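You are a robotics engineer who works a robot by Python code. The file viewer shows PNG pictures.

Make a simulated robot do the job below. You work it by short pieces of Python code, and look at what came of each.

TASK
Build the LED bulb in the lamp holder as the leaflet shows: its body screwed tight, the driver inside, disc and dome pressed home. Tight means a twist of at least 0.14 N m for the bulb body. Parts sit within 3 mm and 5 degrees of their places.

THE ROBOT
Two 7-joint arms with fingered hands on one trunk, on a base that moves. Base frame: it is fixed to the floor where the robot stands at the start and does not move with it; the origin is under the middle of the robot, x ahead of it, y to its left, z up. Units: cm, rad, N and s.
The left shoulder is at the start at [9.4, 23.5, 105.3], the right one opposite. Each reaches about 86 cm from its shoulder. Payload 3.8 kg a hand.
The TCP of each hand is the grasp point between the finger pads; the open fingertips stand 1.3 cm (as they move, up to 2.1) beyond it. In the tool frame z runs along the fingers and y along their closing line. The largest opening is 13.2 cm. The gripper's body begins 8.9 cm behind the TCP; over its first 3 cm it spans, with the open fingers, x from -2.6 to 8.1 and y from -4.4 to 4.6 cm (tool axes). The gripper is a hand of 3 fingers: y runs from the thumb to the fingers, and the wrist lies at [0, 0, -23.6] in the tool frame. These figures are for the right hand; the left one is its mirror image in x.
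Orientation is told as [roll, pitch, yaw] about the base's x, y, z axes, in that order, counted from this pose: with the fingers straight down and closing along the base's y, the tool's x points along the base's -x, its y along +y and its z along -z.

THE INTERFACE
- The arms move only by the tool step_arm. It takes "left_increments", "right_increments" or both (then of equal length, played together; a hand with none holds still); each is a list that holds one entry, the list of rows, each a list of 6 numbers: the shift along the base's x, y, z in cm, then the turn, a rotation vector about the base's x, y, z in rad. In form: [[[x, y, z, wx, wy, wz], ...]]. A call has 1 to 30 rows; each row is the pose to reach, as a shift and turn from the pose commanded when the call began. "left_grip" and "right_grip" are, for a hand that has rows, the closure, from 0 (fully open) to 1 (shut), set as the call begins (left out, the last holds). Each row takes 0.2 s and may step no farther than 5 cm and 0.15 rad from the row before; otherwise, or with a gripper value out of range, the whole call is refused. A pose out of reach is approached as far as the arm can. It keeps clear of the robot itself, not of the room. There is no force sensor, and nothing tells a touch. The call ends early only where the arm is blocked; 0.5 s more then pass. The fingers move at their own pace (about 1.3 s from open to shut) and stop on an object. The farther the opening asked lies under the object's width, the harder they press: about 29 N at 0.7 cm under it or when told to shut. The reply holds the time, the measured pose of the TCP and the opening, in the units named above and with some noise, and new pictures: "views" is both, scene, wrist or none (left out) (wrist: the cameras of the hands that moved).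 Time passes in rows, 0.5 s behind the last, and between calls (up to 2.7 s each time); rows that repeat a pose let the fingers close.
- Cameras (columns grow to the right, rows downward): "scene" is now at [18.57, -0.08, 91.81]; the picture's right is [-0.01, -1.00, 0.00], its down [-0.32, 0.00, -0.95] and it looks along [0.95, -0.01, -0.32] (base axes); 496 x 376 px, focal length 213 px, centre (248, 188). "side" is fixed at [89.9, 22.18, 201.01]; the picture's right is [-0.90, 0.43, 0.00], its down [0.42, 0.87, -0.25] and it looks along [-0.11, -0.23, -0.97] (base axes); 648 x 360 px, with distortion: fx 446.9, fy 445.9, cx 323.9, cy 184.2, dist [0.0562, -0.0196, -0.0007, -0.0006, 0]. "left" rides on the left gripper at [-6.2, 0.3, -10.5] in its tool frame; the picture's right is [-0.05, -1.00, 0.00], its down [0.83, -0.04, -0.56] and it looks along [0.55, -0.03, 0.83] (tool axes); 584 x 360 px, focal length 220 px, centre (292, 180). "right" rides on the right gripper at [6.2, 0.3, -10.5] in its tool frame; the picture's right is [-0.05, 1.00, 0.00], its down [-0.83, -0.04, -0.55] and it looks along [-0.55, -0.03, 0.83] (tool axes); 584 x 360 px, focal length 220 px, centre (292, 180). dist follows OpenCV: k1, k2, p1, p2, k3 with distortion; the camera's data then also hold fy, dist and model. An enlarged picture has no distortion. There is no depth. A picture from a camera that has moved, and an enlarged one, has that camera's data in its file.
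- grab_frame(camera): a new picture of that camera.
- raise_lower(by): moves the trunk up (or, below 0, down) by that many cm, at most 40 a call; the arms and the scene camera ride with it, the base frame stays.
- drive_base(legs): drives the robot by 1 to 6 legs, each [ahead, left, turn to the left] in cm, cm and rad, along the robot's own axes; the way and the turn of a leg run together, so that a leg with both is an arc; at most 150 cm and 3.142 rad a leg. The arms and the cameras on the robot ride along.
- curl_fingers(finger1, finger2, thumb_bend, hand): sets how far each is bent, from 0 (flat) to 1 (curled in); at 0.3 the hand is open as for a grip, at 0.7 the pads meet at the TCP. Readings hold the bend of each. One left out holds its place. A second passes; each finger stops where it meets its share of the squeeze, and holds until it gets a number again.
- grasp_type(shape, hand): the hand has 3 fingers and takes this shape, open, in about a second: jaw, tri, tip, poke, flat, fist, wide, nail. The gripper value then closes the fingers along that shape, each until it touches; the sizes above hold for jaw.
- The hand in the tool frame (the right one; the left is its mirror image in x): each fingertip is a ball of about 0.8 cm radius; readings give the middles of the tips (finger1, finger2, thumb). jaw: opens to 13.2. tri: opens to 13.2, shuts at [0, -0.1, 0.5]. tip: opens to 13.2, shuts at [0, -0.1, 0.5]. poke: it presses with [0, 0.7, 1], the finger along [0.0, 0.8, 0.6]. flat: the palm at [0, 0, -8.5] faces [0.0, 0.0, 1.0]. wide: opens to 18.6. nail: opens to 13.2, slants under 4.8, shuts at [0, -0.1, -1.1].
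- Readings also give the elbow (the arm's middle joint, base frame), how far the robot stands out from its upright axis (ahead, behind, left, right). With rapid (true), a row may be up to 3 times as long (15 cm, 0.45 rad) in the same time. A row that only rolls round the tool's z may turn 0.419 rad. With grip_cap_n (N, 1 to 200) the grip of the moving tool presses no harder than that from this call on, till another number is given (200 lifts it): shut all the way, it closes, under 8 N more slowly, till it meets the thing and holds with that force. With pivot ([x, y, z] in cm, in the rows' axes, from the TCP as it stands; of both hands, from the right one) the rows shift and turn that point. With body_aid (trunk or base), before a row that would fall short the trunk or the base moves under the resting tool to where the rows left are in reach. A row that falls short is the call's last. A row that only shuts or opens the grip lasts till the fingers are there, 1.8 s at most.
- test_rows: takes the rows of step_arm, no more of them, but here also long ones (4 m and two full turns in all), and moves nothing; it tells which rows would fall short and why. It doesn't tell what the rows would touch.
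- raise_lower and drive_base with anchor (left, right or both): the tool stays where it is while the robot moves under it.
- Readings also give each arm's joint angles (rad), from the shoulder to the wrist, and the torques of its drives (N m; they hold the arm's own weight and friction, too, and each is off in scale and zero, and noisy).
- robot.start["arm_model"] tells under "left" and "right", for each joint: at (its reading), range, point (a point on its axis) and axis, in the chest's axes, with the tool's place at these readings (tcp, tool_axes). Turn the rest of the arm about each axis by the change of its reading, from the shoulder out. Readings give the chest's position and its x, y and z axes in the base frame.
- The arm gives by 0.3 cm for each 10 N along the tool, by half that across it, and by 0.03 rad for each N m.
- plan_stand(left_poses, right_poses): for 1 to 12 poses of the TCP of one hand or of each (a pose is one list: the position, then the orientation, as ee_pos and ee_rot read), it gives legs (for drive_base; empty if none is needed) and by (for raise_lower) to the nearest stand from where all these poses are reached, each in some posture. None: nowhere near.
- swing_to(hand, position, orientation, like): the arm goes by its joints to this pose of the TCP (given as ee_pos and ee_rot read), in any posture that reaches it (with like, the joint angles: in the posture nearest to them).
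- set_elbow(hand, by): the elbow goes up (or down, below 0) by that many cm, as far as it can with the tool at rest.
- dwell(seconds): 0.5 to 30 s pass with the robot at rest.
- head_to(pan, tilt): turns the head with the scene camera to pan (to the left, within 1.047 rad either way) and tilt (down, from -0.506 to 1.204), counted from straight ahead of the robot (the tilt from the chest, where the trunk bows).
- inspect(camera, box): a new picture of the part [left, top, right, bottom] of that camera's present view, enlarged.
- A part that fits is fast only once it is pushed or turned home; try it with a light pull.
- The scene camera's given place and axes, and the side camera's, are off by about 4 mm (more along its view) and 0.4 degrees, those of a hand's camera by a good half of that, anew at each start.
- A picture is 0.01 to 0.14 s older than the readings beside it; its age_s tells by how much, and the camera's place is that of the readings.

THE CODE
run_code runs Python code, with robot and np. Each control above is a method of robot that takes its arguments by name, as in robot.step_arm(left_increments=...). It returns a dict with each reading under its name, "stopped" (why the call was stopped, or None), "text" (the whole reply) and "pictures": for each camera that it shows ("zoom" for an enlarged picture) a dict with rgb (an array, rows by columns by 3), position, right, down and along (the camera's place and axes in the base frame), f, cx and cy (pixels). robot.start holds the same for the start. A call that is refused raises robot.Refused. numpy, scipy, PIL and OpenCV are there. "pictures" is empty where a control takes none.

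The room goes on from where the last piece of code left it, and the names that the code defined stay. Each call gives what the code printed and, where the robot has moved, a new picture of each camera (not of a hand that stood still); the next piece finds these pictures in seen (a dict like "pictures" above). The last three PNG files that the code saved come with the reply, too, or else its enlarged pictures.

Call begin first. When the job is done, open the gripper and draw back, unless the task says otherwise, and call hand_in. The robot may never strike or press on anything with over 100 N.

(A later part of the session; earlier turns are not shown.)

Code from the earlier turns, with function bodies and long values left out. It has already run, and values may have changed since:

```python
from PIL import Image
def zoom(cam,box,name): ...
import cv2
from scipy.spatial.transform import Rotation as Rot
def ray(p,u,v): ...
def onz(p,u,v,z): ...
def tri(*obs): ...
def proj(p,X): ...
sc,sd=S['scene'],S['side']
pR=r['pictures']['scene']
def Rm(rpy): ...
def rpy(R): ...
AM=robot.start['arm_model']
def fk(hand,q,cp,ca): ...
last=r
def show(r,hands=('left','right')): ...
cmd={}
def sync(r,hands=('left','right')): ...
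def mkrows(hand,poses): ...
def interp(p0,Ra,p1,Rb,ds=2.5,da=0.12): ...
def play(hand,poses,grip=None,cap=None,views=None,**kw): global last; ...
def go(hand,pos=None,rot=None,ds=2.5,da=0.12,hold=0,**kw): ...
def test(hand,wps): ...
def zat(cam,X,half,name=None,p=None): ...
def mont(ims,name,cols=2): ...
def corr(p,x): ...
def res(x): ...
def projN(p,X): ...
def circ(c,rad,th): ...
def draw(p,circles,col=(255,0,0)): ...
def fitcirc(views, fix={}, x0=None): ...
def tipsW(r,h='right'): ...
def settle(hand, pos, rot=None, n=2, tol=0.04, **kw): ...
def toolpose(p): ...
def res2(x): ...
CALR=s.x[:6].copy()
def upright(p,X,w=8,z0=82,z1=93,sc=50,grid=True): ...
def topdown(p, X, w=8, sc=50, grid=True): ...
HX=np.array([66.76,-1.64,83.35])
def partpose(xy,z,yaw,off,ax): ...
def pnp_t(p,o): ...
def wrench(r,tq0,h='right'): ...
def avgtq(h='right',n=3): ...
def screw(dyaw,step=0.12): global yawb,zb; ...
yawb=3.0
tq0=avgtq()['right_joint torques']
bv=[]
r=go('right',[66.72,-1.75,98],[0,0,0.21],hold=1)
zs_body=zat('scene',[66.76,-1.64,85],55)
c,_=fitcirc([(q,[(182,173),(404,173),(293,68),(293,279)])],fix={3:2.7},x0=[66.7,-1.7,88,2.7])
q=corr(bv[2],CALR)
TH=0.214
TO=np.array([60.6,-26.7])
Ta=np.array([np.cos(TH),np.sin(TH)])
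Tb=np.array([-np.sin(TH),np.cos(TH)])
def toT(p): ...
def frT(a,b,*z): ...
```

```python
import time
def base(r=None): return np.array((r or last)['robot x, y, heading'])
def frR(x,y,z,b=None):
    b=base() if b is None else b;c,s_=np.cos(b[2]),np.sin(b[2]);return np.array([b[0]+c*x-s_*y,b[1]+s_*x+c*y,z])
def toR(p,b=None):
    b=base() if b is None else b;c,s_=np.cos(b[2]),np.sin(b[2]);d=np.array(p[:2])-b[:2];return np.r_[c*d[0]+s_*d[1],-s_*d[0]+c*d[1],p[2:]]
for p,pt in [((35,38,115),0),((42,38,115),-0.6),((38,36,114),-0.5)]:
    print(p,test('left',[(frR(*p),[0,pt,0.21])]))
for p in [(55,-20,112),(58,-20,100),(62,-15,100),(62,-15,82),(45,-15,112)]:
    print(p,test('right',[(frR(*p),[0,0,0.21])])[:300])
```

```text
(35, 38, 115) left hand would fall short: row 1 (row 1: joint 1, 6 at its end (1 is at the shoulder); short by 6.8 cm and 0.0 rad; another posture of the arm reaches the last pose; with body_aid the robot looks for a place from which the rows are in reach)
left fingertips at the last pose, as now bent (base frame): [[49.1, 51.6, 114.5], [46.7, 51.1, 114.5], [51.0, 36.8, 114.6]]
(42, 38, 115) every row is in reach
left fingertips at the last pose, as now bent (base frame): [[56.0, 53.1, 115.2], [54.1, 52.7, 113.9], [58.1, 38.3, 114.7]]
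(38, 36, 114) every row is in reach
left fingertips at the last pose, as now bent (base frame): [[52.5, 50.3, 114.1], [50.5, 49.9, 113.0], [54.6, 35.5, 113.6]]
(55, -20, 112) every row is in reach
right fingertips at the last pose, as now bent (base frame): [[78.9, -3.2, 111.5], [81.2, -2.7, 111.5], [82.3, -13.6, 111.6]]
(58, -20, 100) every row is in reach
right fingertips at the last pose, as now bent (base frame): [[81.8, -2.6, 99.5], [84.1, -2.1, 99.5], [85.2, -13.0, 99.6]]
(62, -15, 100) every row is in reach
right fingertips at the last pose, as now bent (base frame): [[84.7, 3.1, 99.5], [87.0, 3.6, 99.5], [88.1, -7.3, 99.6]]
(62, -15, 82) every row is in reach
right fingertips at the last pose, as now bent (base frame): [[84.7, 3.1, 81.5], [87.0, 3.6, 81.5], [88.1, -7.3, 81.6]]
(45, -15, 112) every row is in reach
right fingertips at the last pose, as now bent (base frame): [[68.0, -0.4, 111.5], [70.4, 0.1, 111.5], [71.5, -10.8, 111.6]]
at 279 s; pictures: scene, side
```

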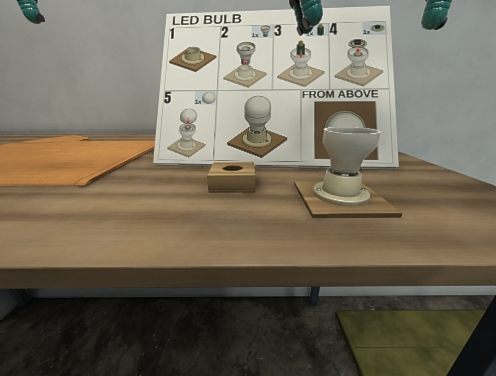

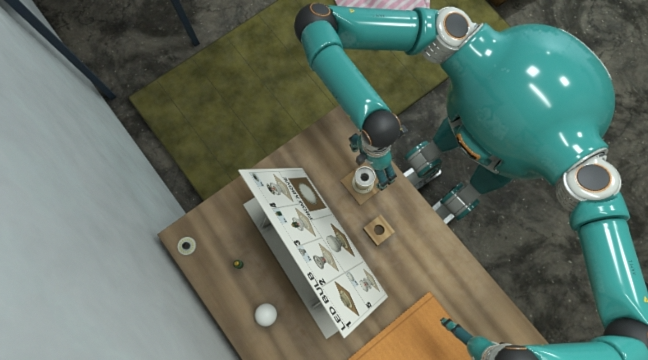

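```python
r=go('left',frR(38,36,114),[0,-0.5,0.21]);r=go('right',frR(43,-15,111),[0,0,0.21]);show(r)
def drive(a,b,phi,turn_first=False):
    global last
    b0=base();tgt=frT(a,b);h=TH+phi;dh=h-b0[2]
    loc={k:(toR(cmd[k][0],b0),Rot.from_euler('z',-b0[2]).as_matrix()@cmd[k][1]) for k in cmd}
    if turn_first: d=toR(tgt,np.r_[b0[:2],h]);legs=[[0,0,dh],[d[0],d[1],0]]
    else: d=toR(tgt,b0);legs=[[d[0],d[1],0],[0,0,dh]]
    legs=[[float(v) for v in l] for l in legs if np.hypot(l[0],l[1])>0.3 or abs(l[2])>0.005]
    r=robot.drive_base(legs=legs);last=r;b1=base()
    for k in loc: cmd[k]=[frR(*loc[k][0],b1),Rot.from_euler('z',b1[2]).as_matrix()@loc[k][1]]
    print('base T',toT(b1[:2]),'phi',round(b1[2]-TH,3),'stopped',r['stopped'],'out',r['stands out'],'cmd err',cmd['right'][0]-r['right_ee_pos'])
    return r
r=drive(-33,-18,0)
```

```text
t 282.4 stopped None base [23.25, -0.25, 0.211] chest [28.05, 0.98, 105.19] out [47.3, 28.0, 61.2, 46.9]
left pos [52.79, 42.89, 113.79] rot [0.0, -0.502, 0.214] w 13.21 
  q [2.093, 2.025, -0.646, 2.121, -1.129, 1.813, -0.792] tq [3.12, 0.34, 4.45, -2.42, -0.29, -0.26, -0.07] elb [22.73, 54.98, 116.59]
right pos [68.13, -5.93, 111.04] rot [0.001, 0.003, 0.212] w 8.97 
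  q [2.529, 1.203, -1.239, 1.745, 2.168, -1.93, -0.326] tq [11.84, 0.95, 4.78, -3.37, -0.12, 0.16, 0.0] elb [62.53, -32.62, 122.8]
base T [-32.25   6.86] phi -0.004 stopped stopped in leg 1: the robot was blocked (the scanner: something stands in the base's way); the commanded pose is now the measured one out [47.3, 28.0, 61.2, 46.9] cmd err [0.07 0.17 0.03]
at 289 s; pictures: scene, right, left, side
```

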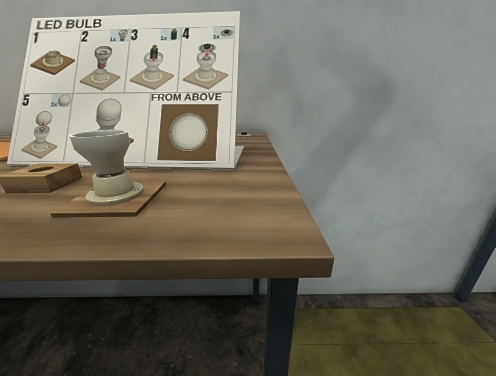

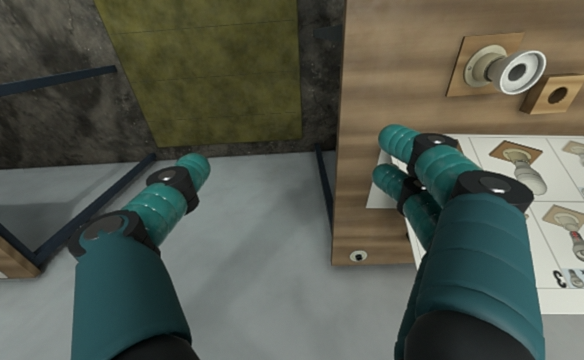

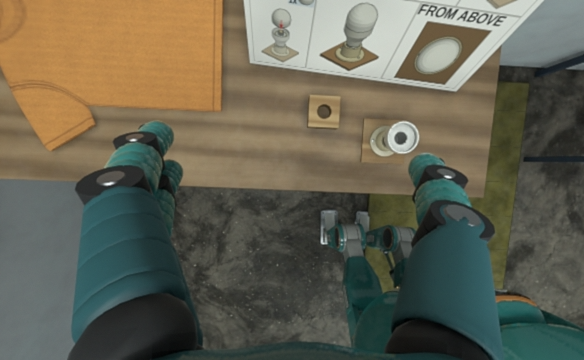

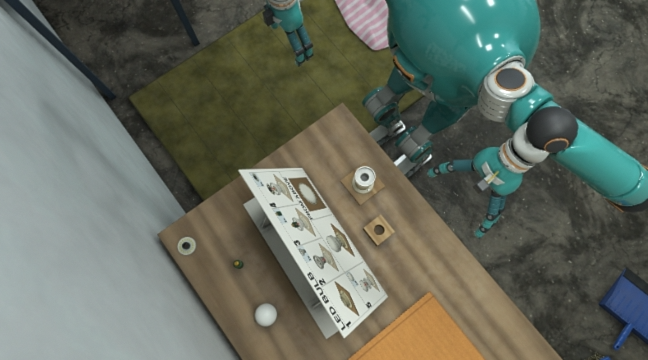

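```python
print(r['text'][:400]);sync(r)
r=robot.head_to(pan=-1.04,tilt=0.95);pf=r['pictures']['scene'];Image.fromarray(pf['rgb']).resize((992,752)).save('a.png')
r=go('right',rot=[0,0,0.21-2.3],views='wrist');pw=r['pictures']['right'];Image.fromarray(pw['rgb']).resize((1168,720)).save('b.png')
```

```text
time_s: 289.2
left_ee_pos: [57.66, 16.19, 113.73]
left_ee_rot: [0.001, -0.502, 0.207]
left_gripper_width: 13.21
left_shape: jaw
left_bend: [0.3, 0.3, 0.3]
left_fingertips: [[-1.28, 7.31, 0.49], [1.19, 7.37, 0.49], [0.0, -7.51, 0.45]]
left_joint angles: [2.091, 2.025, -0.646, 2.121, -1.129, 1.813, -0.794]
left_joint torques: [3.18, 0.57, 4.48, -2.84, -0.31, -0.3, -0.07]
left_elbow: [27.44, 28.34, 1
at 295 s; pictures: scene, right, side, a.png, b.png
```

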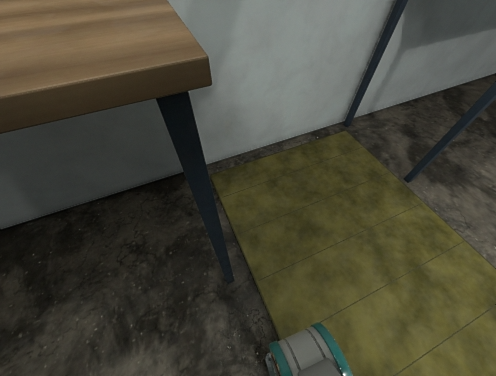

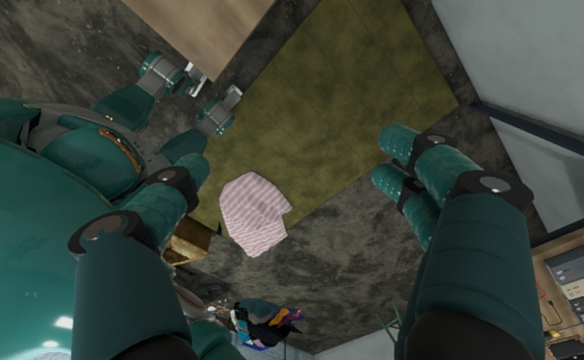

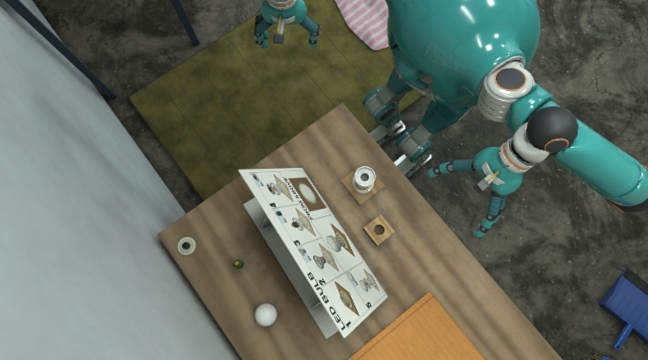

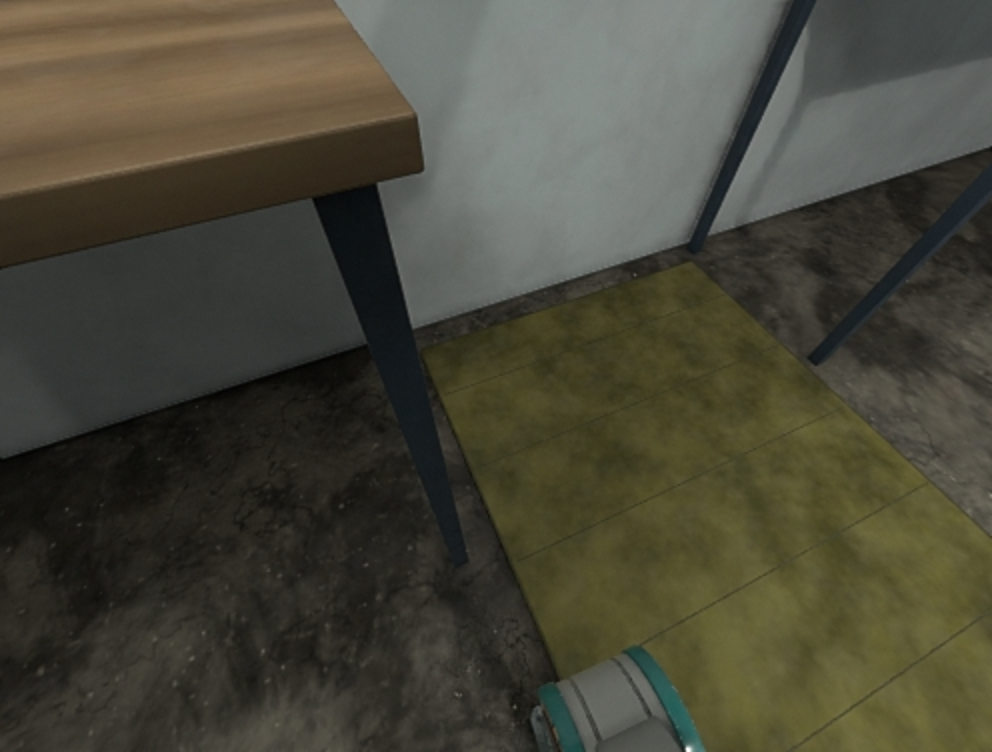

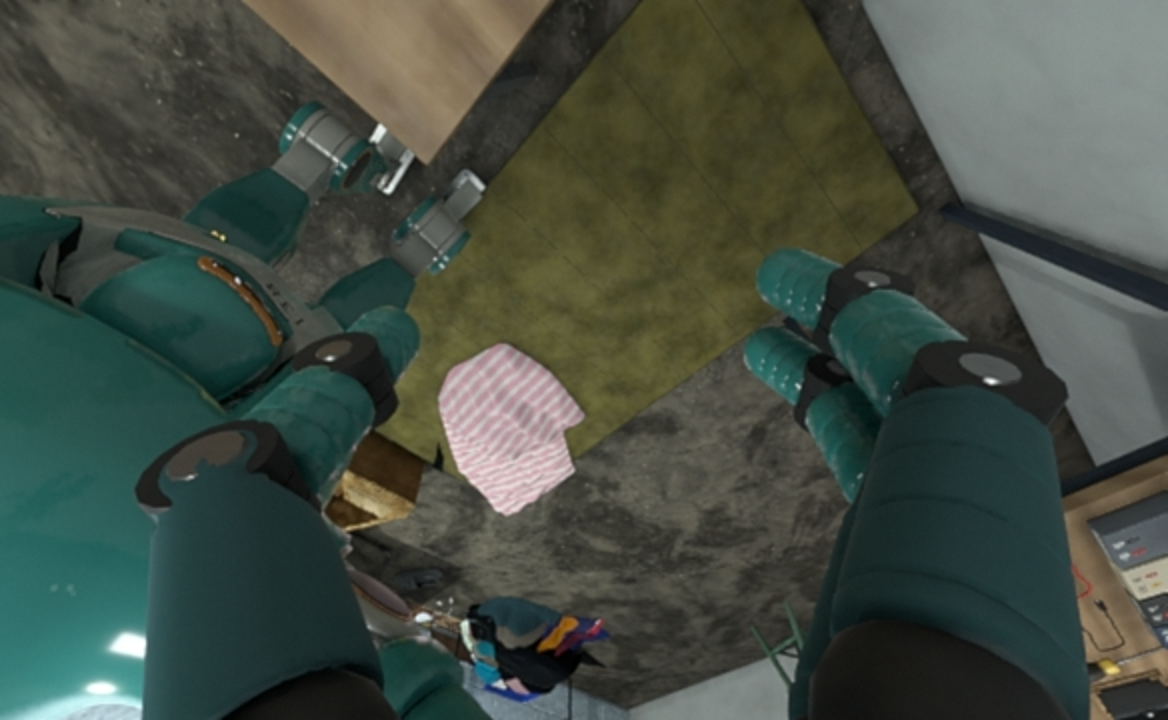

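```python
for n,(u,v) in dict(p1=(503,344),p2=(455,368),p3=(440,410),p4=(460,470),p5=(505,515),p6=(575,470),p7=(585,415),p8=(550,372),rug1=(640,2),rug2=(487,187),rug3=(918,208),rug4=(590,450),toeR=(485,182),toeR2=(465,170),toeL=(414,155),wall1=(865,3),wall2=(960,200)).items(): print(n,toT(onz(pw,u/2,v/2,0)))
print('p1 tri',tri((pw,503/2,344/2),(sd,378,50)),tri((pw,455/2,368/2),(sd,417,37)))
print('rug',toT(onz(pf,422/2,352/2,0)),toT(onz(pf,555/2,680/2,0)),'leg',toT(onz(pf,459/2,566/2,0)),'wall',toT(onz(pf,0,459/2,0)),toT(onz(pf,690/2,241/2,0)))
z1=zat('right',onz(pw,480/2,185/2,0),35);z2=zat('right',onz(pw,505/2,420/2,0),60)
mont([z1,z2],'a.png')
```

```text
p1 [-56.44 -38.59   0.  ]
p2 [-75.21 -33.17   0.  ]
p3 [-94.13 -40.22   0.  ]
p4 [-114.56  -63.85    0.  ]
p5 [-123.9   -94.51    0.  ]
p6 [-82.24 -96.35   0.  ]
p7 [-59.06 -78.81   0.  ]
p8 [-53.91 -56.91  -0.  ]
rug1 [31.75 -4.7   0.  ]
rug2 [-21.59  -4.89   0.  ]
rug3 [ 56.28 -90.64   0.  ]
rug4 [-70.21 -92.68  -0.  ]
toeR [-20.97  -3.75   0.  ]
toeR2 [-22.27   1.71   0.  ]
toeL [-28.5   12.97   0.  ]
wall1 [ 65.89 -39.14   0.  ]
wall2 [ 65.07 -96.51   0.  ]
p1 tri (array([ 11.03, -78.59,  -4.42]), [0.44, 0.44]) (array([-14.22, -80.16, -11.98]), [0.38, 0.38])
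rug [55.89 -6.33  0.  ] [-19.56  -5.03   0.  ] leg [3.28 3.28 0.  ] wall [64.19 87.82  0.  ] [  65.23 -100.06    0.  ]
at 295 s; pictures: a.png
```

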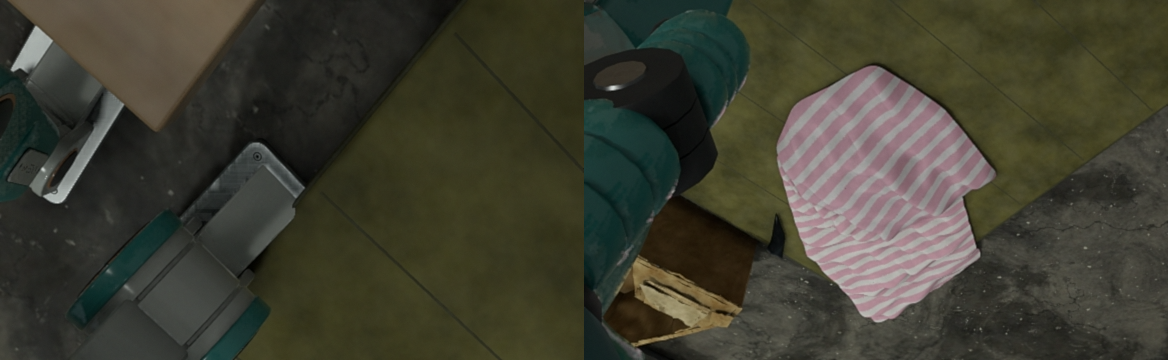

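```python
r=go('right',rot=[0,0,0.21])
r=drive(-25,6.8,0)
r=drive(-25,-12,0)
```

```text
base T [-24.36   7.45] phi -0.017 stopped None out [47.4, 28.0, 61.2, 46.9] cmd err [0.19 0.32 0.17]
base T [-24.33   7.46] phi -0.017 stopped stopped in leg 1: the robot was blocked (the scanner: something stands in the base's way); the commanded pose is now the measured one out [47.3, 28.0, 61.2, 46.9] cmd err [ 0.31  0.16 -0.08]
at 302 s; pictures: scene, right, left, side
```

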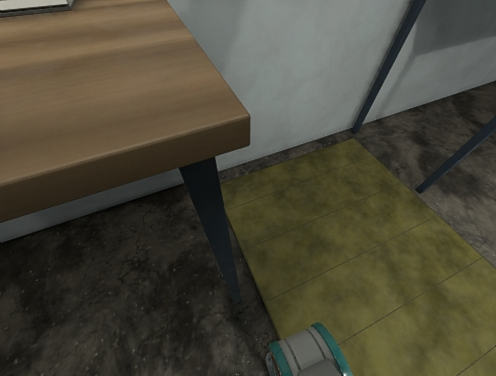

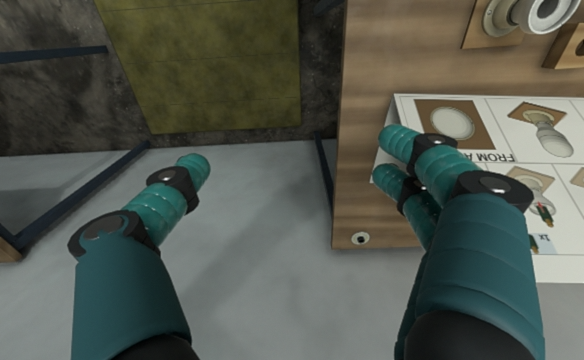

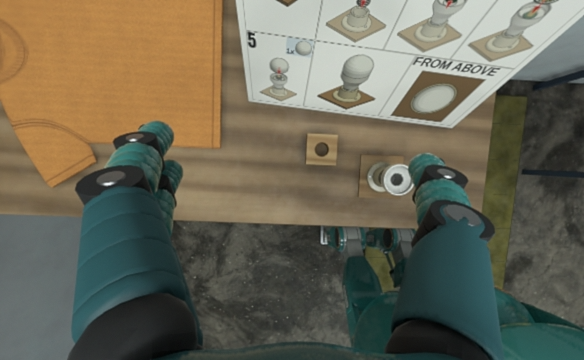

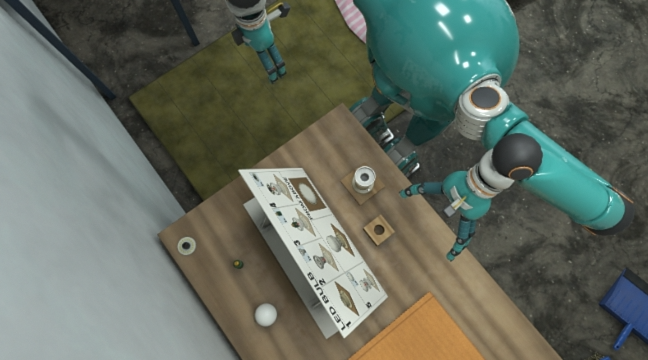

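```python
sync(r)
r=drive(-36,36,0)
r=robot.head_to(pan=0,tilt=0.45)
TR={}
def rec(r):
    b=base(r);C=np.array(r['chest axes']);print('chest',toR(r['chest position'],b),'pitch',np.arcsin(-C[0,2]),r['trunk travel left (down, up)'],r['stands out'],r['stopped'])
rec(r)
for by in [4,4,5]:
    r=robot.raise_lower(by=by);last=r;rec(r)
show(r);sync(r)
```

```text
base T [-36.41  35.78] phi 0.012 stopped None out [47.3, 28.0, 61.2, 47.0] cmd err [-0.43  0.31  0.14]
chest [  4.96  -0.42 105.14] pitch 0.5051057644902622 [-35.2, 13.0] [47.3, 28.0, 61.2, 46.9] None
chest [  3.95  -0.37 109.03] pitch 0.43708465998250057 [-39.2, 9.0] [47.3, 28.0, 60.5, 46.7] None
chest [  2.38  -0.42 113.19] pitch 0.3365154516885998 [-43.2, 5.0] [47.4, 28.0, 60.6, 46.3] None
chest [ -1.39  -0.28 118.4 ] pitch 0.12109574469449073 [-48.2, 0.0] [47.9, 28.0, 57.6, 44.7] None
t 310.9 stopped None base [17.43, 0.54, 0.226] chest [16.14, -0.04, 118.4] out [47.9, 28.0, 57.6, 44.7]
left pos [46.62, 43.66, 126.65] rot [-0.002, -0.498, 0.229] w 13.21 
  q [0.414, 2.213, 0.262, 1.92, -1.025, 1.384, -1.004] tq [4.57, 8.47, 5.44, -3.15, -0.24, -0.28, -0.01] elb [7.84, 48.64, 138.36]
right pos [62.99, -4.94, 123.7] rot [0.001, 0.002, 0.231] w 8.97 
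  q [1.957, 0.979, -1.047, 1.508, 1.967, -2.005, -0.478] tq [13.82, 4.22, 5.0, -1.73, 0.0, 0.12, 0.02] elb [53.62, -29.92, 133.62]
at 311 s; pictures: scene, right, left, side
```

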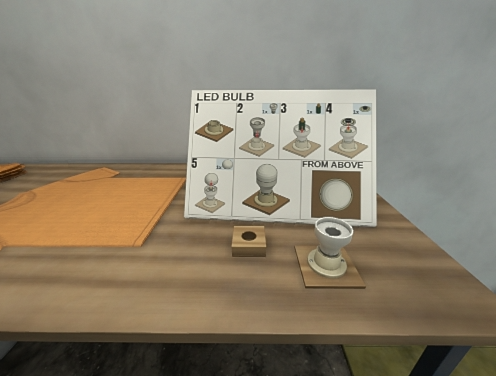

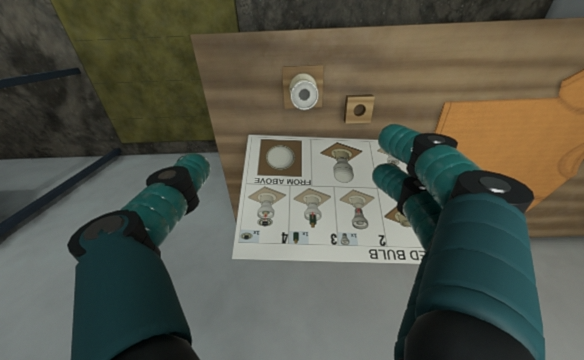

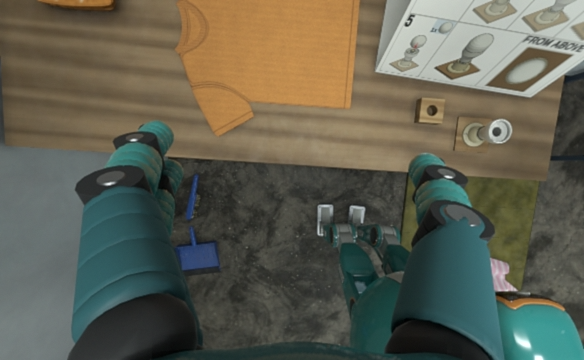

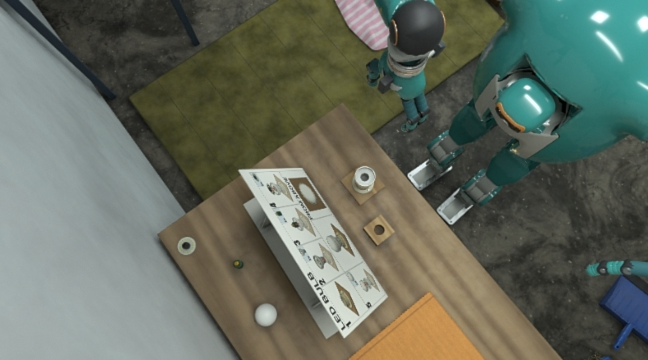

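```python
TRK=np.array([[105.1,4.96,0.505],[109.0,3.95,0.437],[113.2,2.38,0.337],[118.4,-1.39,0.121]])
def chestpose(a,b,phi,z):
    x=np.interp(z,TRK[:,0],TRK[:,1]);pt=np.interp(z,TRK[:,0],TRK[:,2])
    bb=np.r_[frT(a,b),TH+phi]
    C=Rot.from_euler('yz',[pt,bb[2]]).as_matrix()
    return frR(x,-0.2,z,bb),C.T
_M={h:dict(P=np.array(AM[h]['point']),A=np.array(AM[h]['axis'])/np.linalg.norm(AM[h]['axis'],axis=1)[:,None],at=np.array(AM[h]['at']),tcp=np.array(AM[h]['tcp']),Rt=np.array(AM[h]['tool_axes']).T,rng=np.array(AM[h]['range'])) for h in AM}
def fkf(h,q,cp,ca):
    m=_M[h];R=np.array(ca).T;t=np.array(cp,float);pts=np.zeros((7,3));axs=np.zeros((7,3))
    for i in range(7):
        p=m['P'][i];a=m['A'][i];pts[i]=R@p+t;axs[i]=R@a;d=q[i]-m['at'][i]
        K=np.array([[0,-a[2],a[1]],[a[2],0,-a[0]],[-a[1],a[0],0]]);Rr=np.eye(3)+np.sin(d)*K+(1-np.cos(d))*K@K
        R=R@Rr;t=pts[i]-R@p
    return R@m['tcp']+t,R@m['Rt'],pts,axs
def ik(h,q0,cp,ca,p,R,it=40):
    q=np.array(q0,float);rng=_M[h]['rng']
    for k in range(it):
        t,Rc,pts,axs=fkf(h,q,cp,ca);e=np.r_[(p-t)/30,Rot.from_matrix(R@Rc.T).as_rotvec()]
        if np.abs(e).max()<3e-4: break
        J=np.c_[np.cross(axs,t-pts)/30,axs].T
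        dq=J.T@np.linalg.solve(J@J.T+1e-4*np.eye(6),e);dq*=min(1,0.4/np.abs(dq).max())
        q=np.clip(q+dq,rng[:,0]+0.02,rng[:,1]-0.02)
    return q,np.abs(e).max()<1e-3
LB=[np.array(x) for x in ([79.95,-13.62,80.26],[73.94,27.9,80.15],[88.95,30.15,106.4],[94.83,-11.25,106.5])]
def dleaf(X):
    o=LB[0];e1=LB[1]-o;e2=LB[3]-o;d=X-o
    u=np.clip(d@e1/(e1@e1),0,1);v=np.clip(d@e2/(e2@e2),0,1)
    return np.linalg.norm(d-u[...,None]*e1-v[...,None]*e2,axis=-1)
def armpts(t,pts):
    s_=np.linspace(0,1,14)[:,None];hb=t+(pts[5]-t)*9/23.6
    return np.vstack([pts[1]+(pts[3]-pts[1])*s_,pts[3]+(pts[5]-pts[3])*s_,pts[5]+(hb-pts[5])*s_])
def clear(h,q,cp,ca):
    t,R,pts,_=fkf(h,q,cp,ca);X=armpts(t,pts)
    return dleaf(X).min()-4.3,65-((X[:,:2]-TO)@Ta).max()-4.3
def family(h,cp,ca,p,R,q0):
    q,ok=ik(h,q0,cp,ca,p,R,80)
    if not ok: return []
    out=[q];rng=_M[h]['rng']
    for sg in (1,-1):
        qq=q.copy();prev=None
        for k in range(40):
            t,Rc,pts,axs=fkf(h,qq,cp,ca);J=np.c_[np.cross(axs,t-pts)/30,axs].T;n=np.linalg.svd(J)[2][-1]
            if prev is None: n=n*sg*np.sign(n[2])
            elif n@prev<0: n=-n
            prev=n;qn=qq+0.15*n
            if np.any(qn<rng[:,0]+0.03) or np.any(qn>rng[:,1]-0.03): break
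            qq,ok=ik(h,qn,cp,ca,p,R,8)
            if not ok: break
            out.append(qq)
    return out
PT=dict(driver=np.array([106,3.9,82.5]),disc=np.array([116.8,-7,81]),dome=np.array([104.5,18.5,81.5]))
t0=time.time()
for n,bs in dict(driver=[28,38],disc=[18,30],dome=[42,52]).items():
  for a,phi in [(-21,0.8),(-21,1.2),(-18,1.2)]:
    for b in bs:
      row=[]
      for z in [109,113.2,118]:
        cp,ca=chestpose(a,b,phi,z)
        fam=family('right',cp,ca,PT[n],Rm([0,0,TH]),[1.5,1.5,-1.5,1,1.7,-1.4,0])
        if not fam: row.append('none');continue
        cl=[clear('right',q,cp,ca)[0] for q in fam];q=fam[int(np.argmax(cl))]
        row.append('%.1f q4=%.2f'%(max(cl),q[3]))
      print(n,a,b,phi,row)
print(time.time()-t0)
```

```text
driver -21 28 0.8 ['2.6 q4=1.50', '4.1 q4=1.41', '4.6 q4=1.19']
driver -21 38 0.8 ['3.7 q4=1.42', '3.2 q4=1.40', '4.2 q4=1.21']
driver -21 28 1.2 ['4.7 q4=1.63', '5.4 q4=1.58', '5.8 q4=1.41']
driver -21 38 1.2 ['4.1 q4=1.51', '4.9 q4=1.49', '5.5 q4=1.42']
driver -18 28 1.2 ['5.5 q4=1.77', '6.2 q4=1.72', '6.6 q4=1.58']
driver -18 38 1.2 ['4.8 q4=1.65', '5.6 q4=1.63', '6.3 q4=1.57']
disc -21 18 0.8 ['5.5 q4=0.97', '5.0 q4=0.84', 'none']
disc -21 30 0.8 ['2.4 q4=0.87', '3.2 q4=0.74', 'none']
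disc -21 18 1.2 ['5.4 q4=1.13', '6.4 q4=1.07', '6.8 q4=0.90']
disc -21 30 1.2 ['none', '4.0 q4=0.80', '4.4 q4=0.71']
disc -18 18 1.2 ['7.4 q4=1.32', '8.6 q4=1.27', '9.2 q4=1.12']
disc -18 30 1.2 ['5.1 q4=1.07', 'none', 'none']
dome -21 42 0.8 ['2.3 q4=1.41', '3.7 q4=1.31', '3.7 q4=1.06']
dome -21 52 0.8 ['0.8 q4=1.38', '3.0 q4=1.30', '3.6 q4=1.09']
dome -21 42 1.2 ['4.2 q4=1.54', '5.0 q4=1.49', '5.1 q4=1.35']
dome -21 52 1.2 ['3.5 q4=1.43', '4.3 q4=1.40', '4.9 q4=1.31']
dome -18 42 1.2 ['5.2 q4=1.69', '5.8 q4=1.64', '6.2 q4=1.47']
dome -18 52 1.2 ['4.4 q4=1.58', '5.3 q4=1.55', '5.9 q4=1.48']
2.1972367763519287
at 311 s; pictures: none, as the robot has not moved
```

```python
r=go('right',frR(45,-3,112),[0,0,base()[2]+1.5]);r=go('right',frR(45,0,104),[0,0,base()[2]+2.9]);
r=go('right',rot=Rot.from_rotvec(0.35*np.array([-np.sin(base()[2]),np.cos(base()[2]),0])).as_matrix()@cmd['right'][1],grip=0,hold=3,views='wrist');show(r,['right'])
pself=r['pictures']['right'];im=np.ascontiguousarray(cv2.resize(pself['rgb'],None,fx=2,fy=2,interpolation=cv2.INTER_CUBIC))
for z in [60,70,80,90,100]:
    for y in [-25,-20,-15,0,15,20,25]:
        u,v=proj(pself,frR(-5,y,z))*2;cv2.circle(im,(int(u),int(v)),3,(255,0,0) if z!=80 else (255,255,0),-1)
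Image.fromarray(im).save('a.png')
```

```text
!! None [-0.42 -0.49  0.86] 0.13206628376499327
118.87]
right hand out of reach, approached as far as the arm can: row 12 (row 12: joint 7 at its end (1 is at the shoulder); short by 0.8 cm and 0.14 rad)
right joints allow a turn about the tool's z of: [5.934, 0.0]
trunk travel left (down, up): [-48.2, 0.0]
robot x, y, heading: [17.42, 0.54, 0.226]
stands out: [52.6, 28.0, 57.7, 33.5]
chest position: [15.97, -0.25, 118.24]
chest axes: [[0.9675, 0.2209, -0.1228], [-0.2226, 0.9749, 0.0], [0.1197, 0.0274, 0.9924]]
head pan, tilt: [-0.002, 0.449]
!! None [-0.44 -0.53  0.87] 0.3610396950711821
 121.49]
right hand out of reach, approached as far as the arm can: row 1 (row 1: joint 7 at its end (1 is at the shoulder); short by 0.1 cm and 0.105 rad)
right joints allow a turn about the tool's z of: [5.934, 0.0]
trunk travel left (down, up): [-48.2, 0.0]
robot x, y, heading: [17.42, 0.54, 0.226]
stands out: [52.9, 28.0, 57.7, 34.1]
chest position: [16.01, -0.24, 118.22]
chest axes: [[0.9673, 0.2209, -0.1243], [-0.2226, 0.9749, 0.0], [0.1212, 0.0277, 0.9922]]
head pan, tilt: [-0.002, 0.449]
t 317.8 stopped None base [17.42, 0.54, 0.226] chest [16.01, -0.24, 118.22] out [52.9, 28.0, 57.7, 34.1]
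right pos [60.84, 10.09, 104.87] rot [0.002, -0.018, 2.984] w 12.16 
  q [1.658, 0.543, -1.04, 1.52, 1.609, -1.803, -3.005] tq [16.17, 5.51, 6.06, -0.57, -0.1, 0.11, -0.06] elb [57.32, -18.65, 121.49]
at 318 s; pictures: scene, right, side, a.png
```

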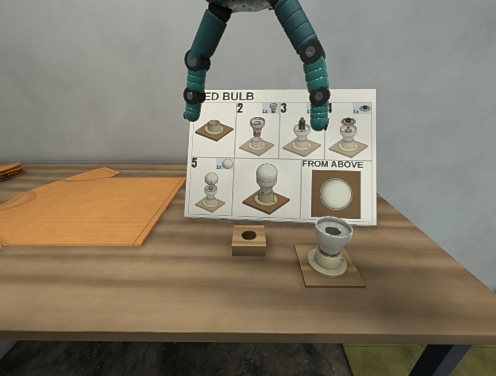

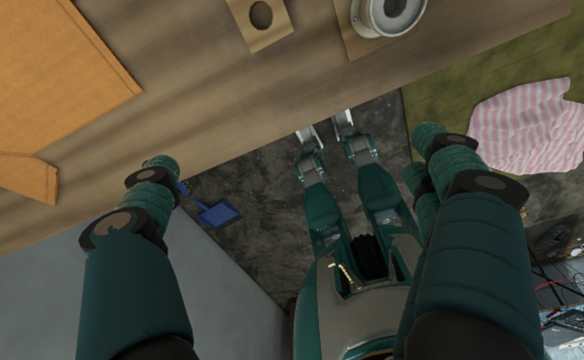

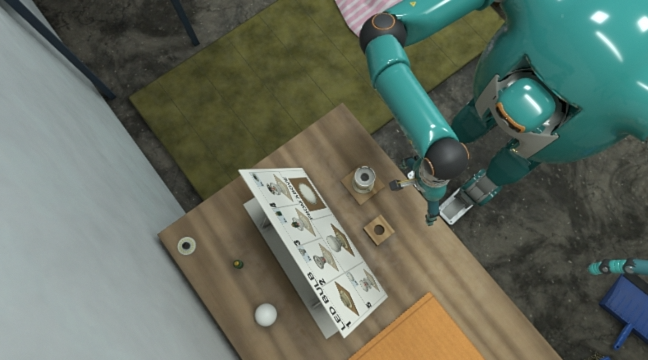

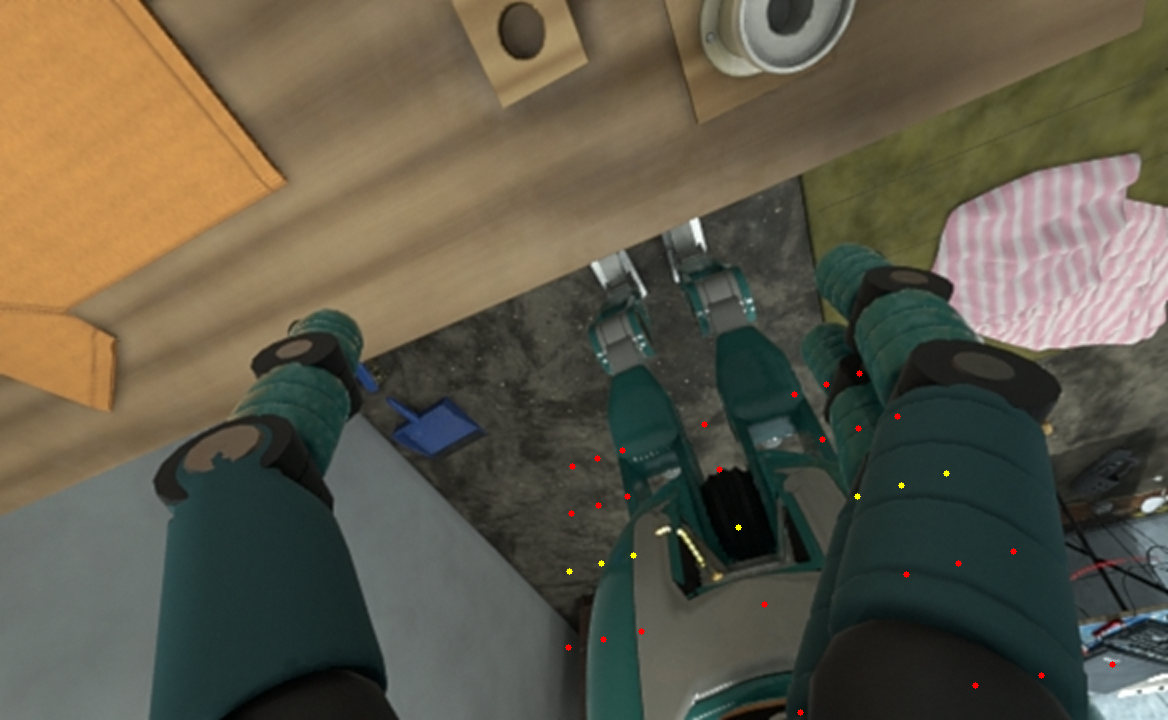

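```python
sync(r,['right'])
r=go('right',frR(42,-14,116),[0,0,base()[2]+1.4],grip=0.45);r=go('right',frR(38,-22,118),[0,0,base()[2]]);show(r,['right'])
for n,bs in dict(driver=[10,18,26],disc=[10,16],dome=[14,24,34,42]).items():
  for a,phi in [(-21.5,1.2)]:
    for b in bs:
      for z in [118]:
        cp,ca=chestpose(a,b,phi,z)
        fam=family('right',cp,ca,PT[n],Rm([0,0,TH+1.2]),[1.2,1.5,-1.5,1,1.7,-1.4,0])
        L=[]
        for q in fam:
            e=fkf('right',q,cp,ca)[2][3];sh=fkf('right',q,cp,ca)[2][1];side=np.cross(np.r_[PT[n][:2]-sh[:2],0],e-sh)[2]
            L.append((np.sign(-side)*(140-e[2]),e[2],clear('right',q,cp,ca)[0]))
        L.sort();print(n,b,z,' '.join('%s%.0f:%.1f'%('R' if l[0]>0 else 'L',l[1],l[2]) for l in L[::2] if l[1]>108))
```

```text
t 323.6 stopped None base [17.42, 0.54, 0.226] chest [15.92, -0.17, 118.34] out [42.8, 28.0, 57.5, 52.5]
right pos [59.32, -12.51, 117.88] rot [0.0, 0.002, 0.224] w 7.25 
  q [1.993, 1.318, -1.285, 1.885, 2.082, -1.772, -0.51] tq [11.34, 1.2, 4.96, -2.95, -0.15, 0.21, -0.05] elb [48.91, -39.38, 134.29]
driver 10 118 R126:5.7 R125:5.6 R124:5.4 R123:5.2 R122:4.9 R121:4.6 R120:4.2 R118:3.6 R116:2.7 R114:1.6 R111:0.2
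driver 18 118 R126:5.7 R126:5.6 R125:5.5 R125:5.3 R124:5.2 R124:5.1 R123:4.9 R123:4.8 R122:4.4 R120:3.9 R118:2.9 R115:1.2 R111:-0.9
driver 26 118 R127:5.4 R127:5.4 R127:5.4 R127:5.4 R127:5.4 R127:5.4 R127:5.3 R127:5.3 R127:5.3 R126:5.3 R126:5.3 R126:5.2 R125:4.9 R123:4.2 R119:2.9 R116:1.1 R112:-1.2
disc 10 118 R121:7.0 R120:7.0 R120:7.0 R119:7.0 R118:7.0 R117:6.9 R116:6.8 R115:6.6 R114:6.4 R112:6.1 R110:5.6
disc 16 118 R121:6.5 R121:6.4 R120:6.3 R120:6.2 R119:6.1 R119:5.9 R118:5.7 R117:5.5 R115:5.1 R114:4.7 R112:4.2 R109:3.6
dome 14 118 L109:-3.5 L112:-2.5 L114:-1.4 L116:-0.4 R121:3.5 R120:3.4 R119:3.3 R118:2.9 R117:2.5 R116:1.8 R114:0.9 R112:-0.2 R111:-1.4 R109:-2.8
dome 24 118 R125:5.0 R124:4.9 R123:4.7 R122:4.5 R121:4.2 R120:3.8 R118:3.2 R117:2.6 R115:1.6 R113:0.2 R110:-1.6
dome 34 118 R126:5.1 R125:5.0 R124:4.9 R124:4.7 R123:4.6 R123:4.4 R122:4.2 R121:3.9 R120:3.5 R118:2.7 R116:1.6 R113:-0.3 R110:-2.5
dome 42 118 R126:5.0 R126:4.9 R126:4.8 R126:4.8 R125:4.7 R125:4.7 R125:4.6 R125:4.6 R125:4.5 R124:4.3 R123:4.0 R121:3.3 R119:2.2 R115:0.5 R112:-1.5 R108:-3.6
at 324 s; pictures: scene, right, side
```

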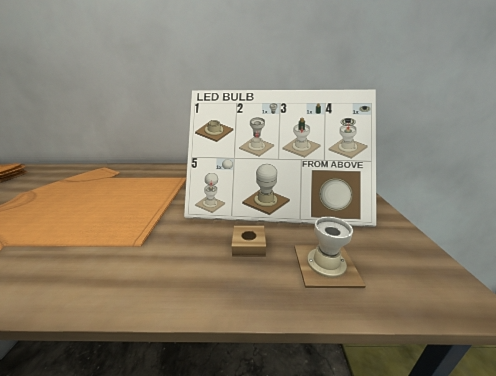

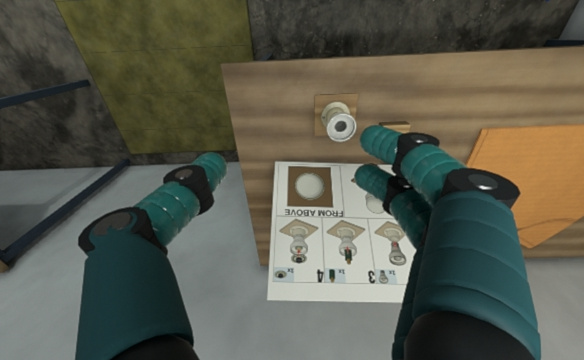

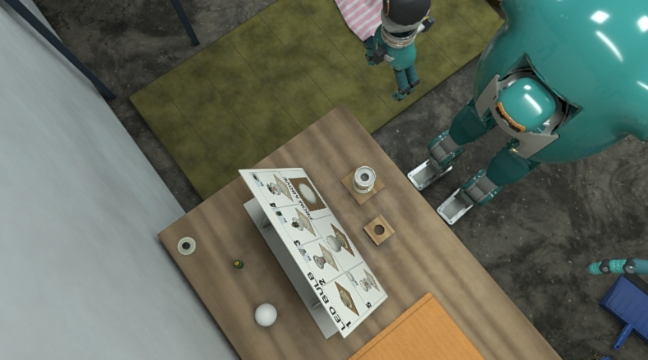

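```python
r=drive(-36,20,1.2)
r=drive(-26,18,1.2)
print(test('right',[(frT(2,58,106),[0,0,TH+1.2+1.4]),(frT(2,58,106),[0,0,TH+1.2+2.6])])[:300])
print(test('right',[(frT(2,58,106),[0,0,TH+1.2-1.4]),(frT(2,58,106),[0,0,TH+1.2-2.8])])[:300])
show(r)
```

```text
base T [-35.58  19.97] phi 1.197 stopped None out [42.9, 28.0, 57.6, 52.4] cmd err [ 0.53  0.37 -0.01]
base T [-26.46  17.67] phi 1.195 stopped None out [42.9, 28.0, 57.5, 52.5] cmd err [0.01 0.02 0.  ]
right hand would fall short: row 2 (row 2: joint 7 at its end (1 is at the shoulder); short by 0.2 cm and 0.07 rad; another posture of the arm reaches the last pose; with body_aid the robot looks for a place from which the rows are in reach)
right fingertips at the last pose, as now bent (base frame
every row is in reach
right fingertips at the last pose, as now bent (base frame): [[54.3, 32.5, 105.5], [54.8, 30.2, 105.5], [45.8, 29.7, 105.6]]
t 330.4 stopped None base [30.99, -15.05, 1.409] chest [30.97, -16.58, 118.39] out [42.9, 28.0, 57.5, 52.5]
left pos [2.13, 28.02, 126.82] rot [-0.002, -0.502, 1.413] w 13.21 
  q [0.438, 2.217, 0.244, 1.923, -1.021, 1.384, -1.004] tq [4.81, 8.58, 5.38, -3.5, -0.22, -0.38, -0.05] elb [-17.51, -5.47, 138.56]
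right pos [58.81, 18.89, 118.0] rot [-0.001, 0.001, 1.413] w 7.25 
  q [1.993, 1.316, -1.285, 1.883, 2.082, -1.772, -0.513] tq [11.31, 1.84, 5.07, -2.84, -0.06, 0.27, -0.03] elb [79.77, -1.17, 134.39]
at 330 s; pictures: scene, right, left, side
```

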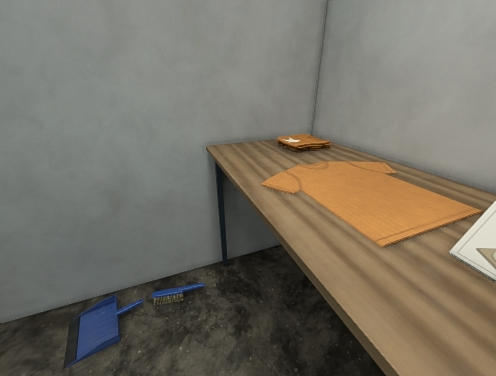

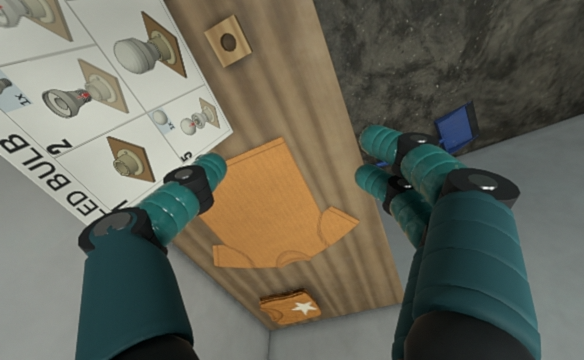

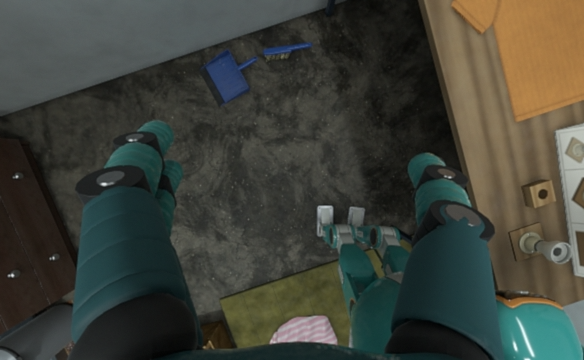

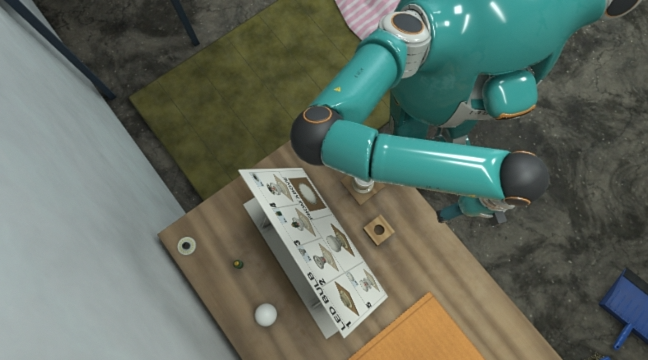

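```python
r=go('right',frT(0,60,108),[0,0,TH+1.2-1.4],grip=0.0);r=go('right',frT(0,60,100),[0,0,TH+1.2-2.77],hold=1);
r=go('right',rot=Rot.from_rotvec(0.3*np.r_[-Ta,0]).as_matrix()@cmd['right'][1],hold=2,views='wrist');show(r,['right'])
def gapview(name):
    p=robot.grab_frame(camera='right')['pictures']['right'];im=np.ascontiguousarray(cv2.resize(p['rgb'],None,fx=2,fy=2,interpolation=cv2.INTER_CUBIC))
    for z in [70,80,90,100]:
        for a in [-10,-5,0,5]:
            u,v=proj(p,frT(a,14,z))*2;cv2.circle(im,(int(u),int(v)),3,(255,0,0) if z!=80 else (255,255,0),-1)
    Image.fromarray(im).save(name)
gapview('a.png')
```

```text
t 337.3 stopped None base [31.01, -15.05, 1.409] chest [31.17, -16.6, 118.27] out [61.3, 28.0, 57.5, 34.2]
right pos [47.95, 31.97, 100.05] rot [-0.005, -0.299, -1.35] w 13.19 
  q [1.916, 0.579, -1.749, 1.124, 2.149, -1.606, 2.014] tq [17.19, 6.24, 4.26, -2.34, -0.11, 0.1, 0.03] elb [62.6, 14.06, 128.29]
at 337 s; pictures: scene, right, side, a.png
```

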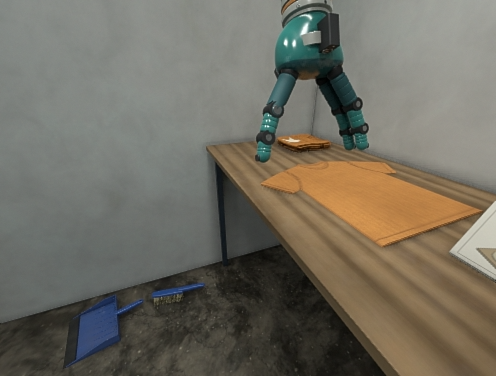

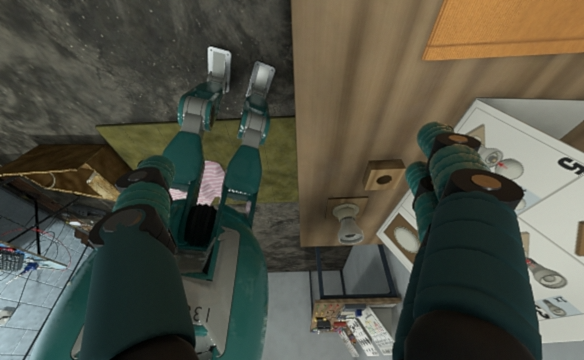

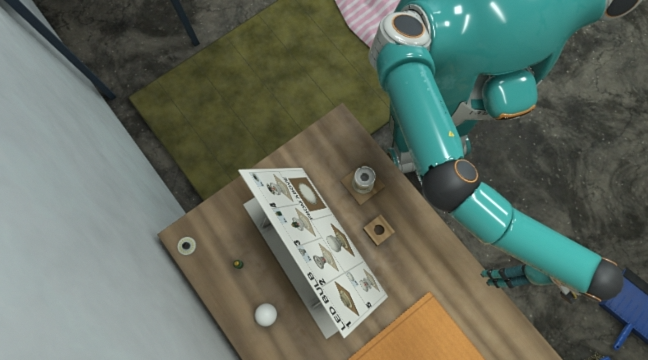

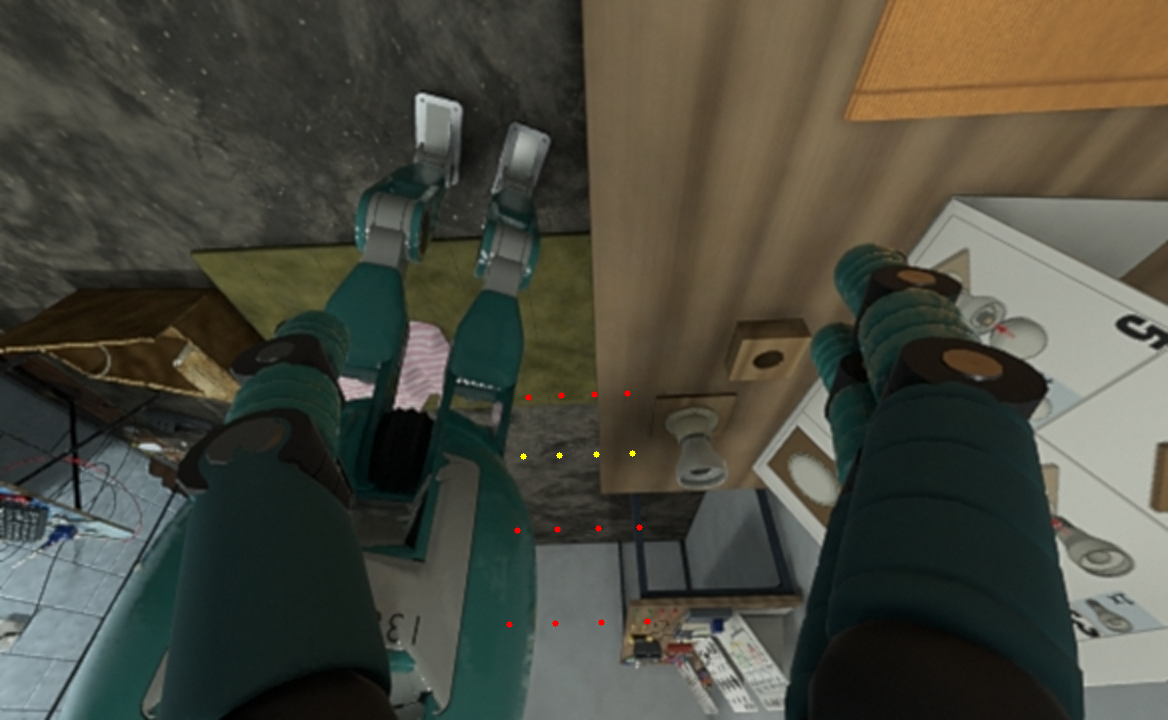

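```python
r=go('right',frT(0,58,108),[0,0,TH+1.2-2.0]);r=go('right',frT(12,52,116),[0,0,TH+0.2],grip=0.4);r=go('right',frT(22,42,116),[0,0,TH+1.0])
r=drive(-20,16,1.2)
def clr(r=None):
    r=r or last;c=clear('right',r['right_joint angles'],r['chest position'],r['chest axes'])
    print('tcpT',toT(r['right_ee_pos']),'elbT',toT(r['right_elbow']),'clear leaf %.1f wall %.1f'%c,'chest z',r['chest position'][2],'q',np.array(r['right_joint angles']));return c
clr()
print(test('right',[(frT(50.9,20.3,114),[0,0,TH+1.57]),(frT(50.9,20.3,83),[0,0,TH+1.57])])[:300])
r=go('right',frT(50.9,20.3,115),[0,0,TH+1.57],views='wrist');clr()
```

```text
base T [-22.53  17.12] phi 1.197 stopped stopped in leg 1: the robot was blocked (the scanner: something stands in the base's way); the commanded pose is now the measured one out [45.4, 28.0, 57.5, 58.1] cmd err [0.26 0.32 0.07]
tcpT [ 25.54  41.3  115.93] elbT [ 30.49  13.01 131.84] clear leaf 18.6 wall 30.2 chest z 118.37 q [ 1.87  1.56 -1.33  1.75  1.97 -1.79 -0.73]
every row is in reach
right fingertips at the last pose, as now bent (base frame): [[101.5, 1.5, 82.5], [101.0, 3.8, 82.5], [110.6, 4.7, 82.6]]
tcpT [ 50.56  19.91 115.  ] elbT [ 29.38   0.29 129.98] clear leaf 17.5 wall 10.2 chest z 118.37 q [ 1.61  1.96 -1.33  1.22  1.81 -1.83 -2.29]
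at 351 s; pictures: scene, right, left, side
```

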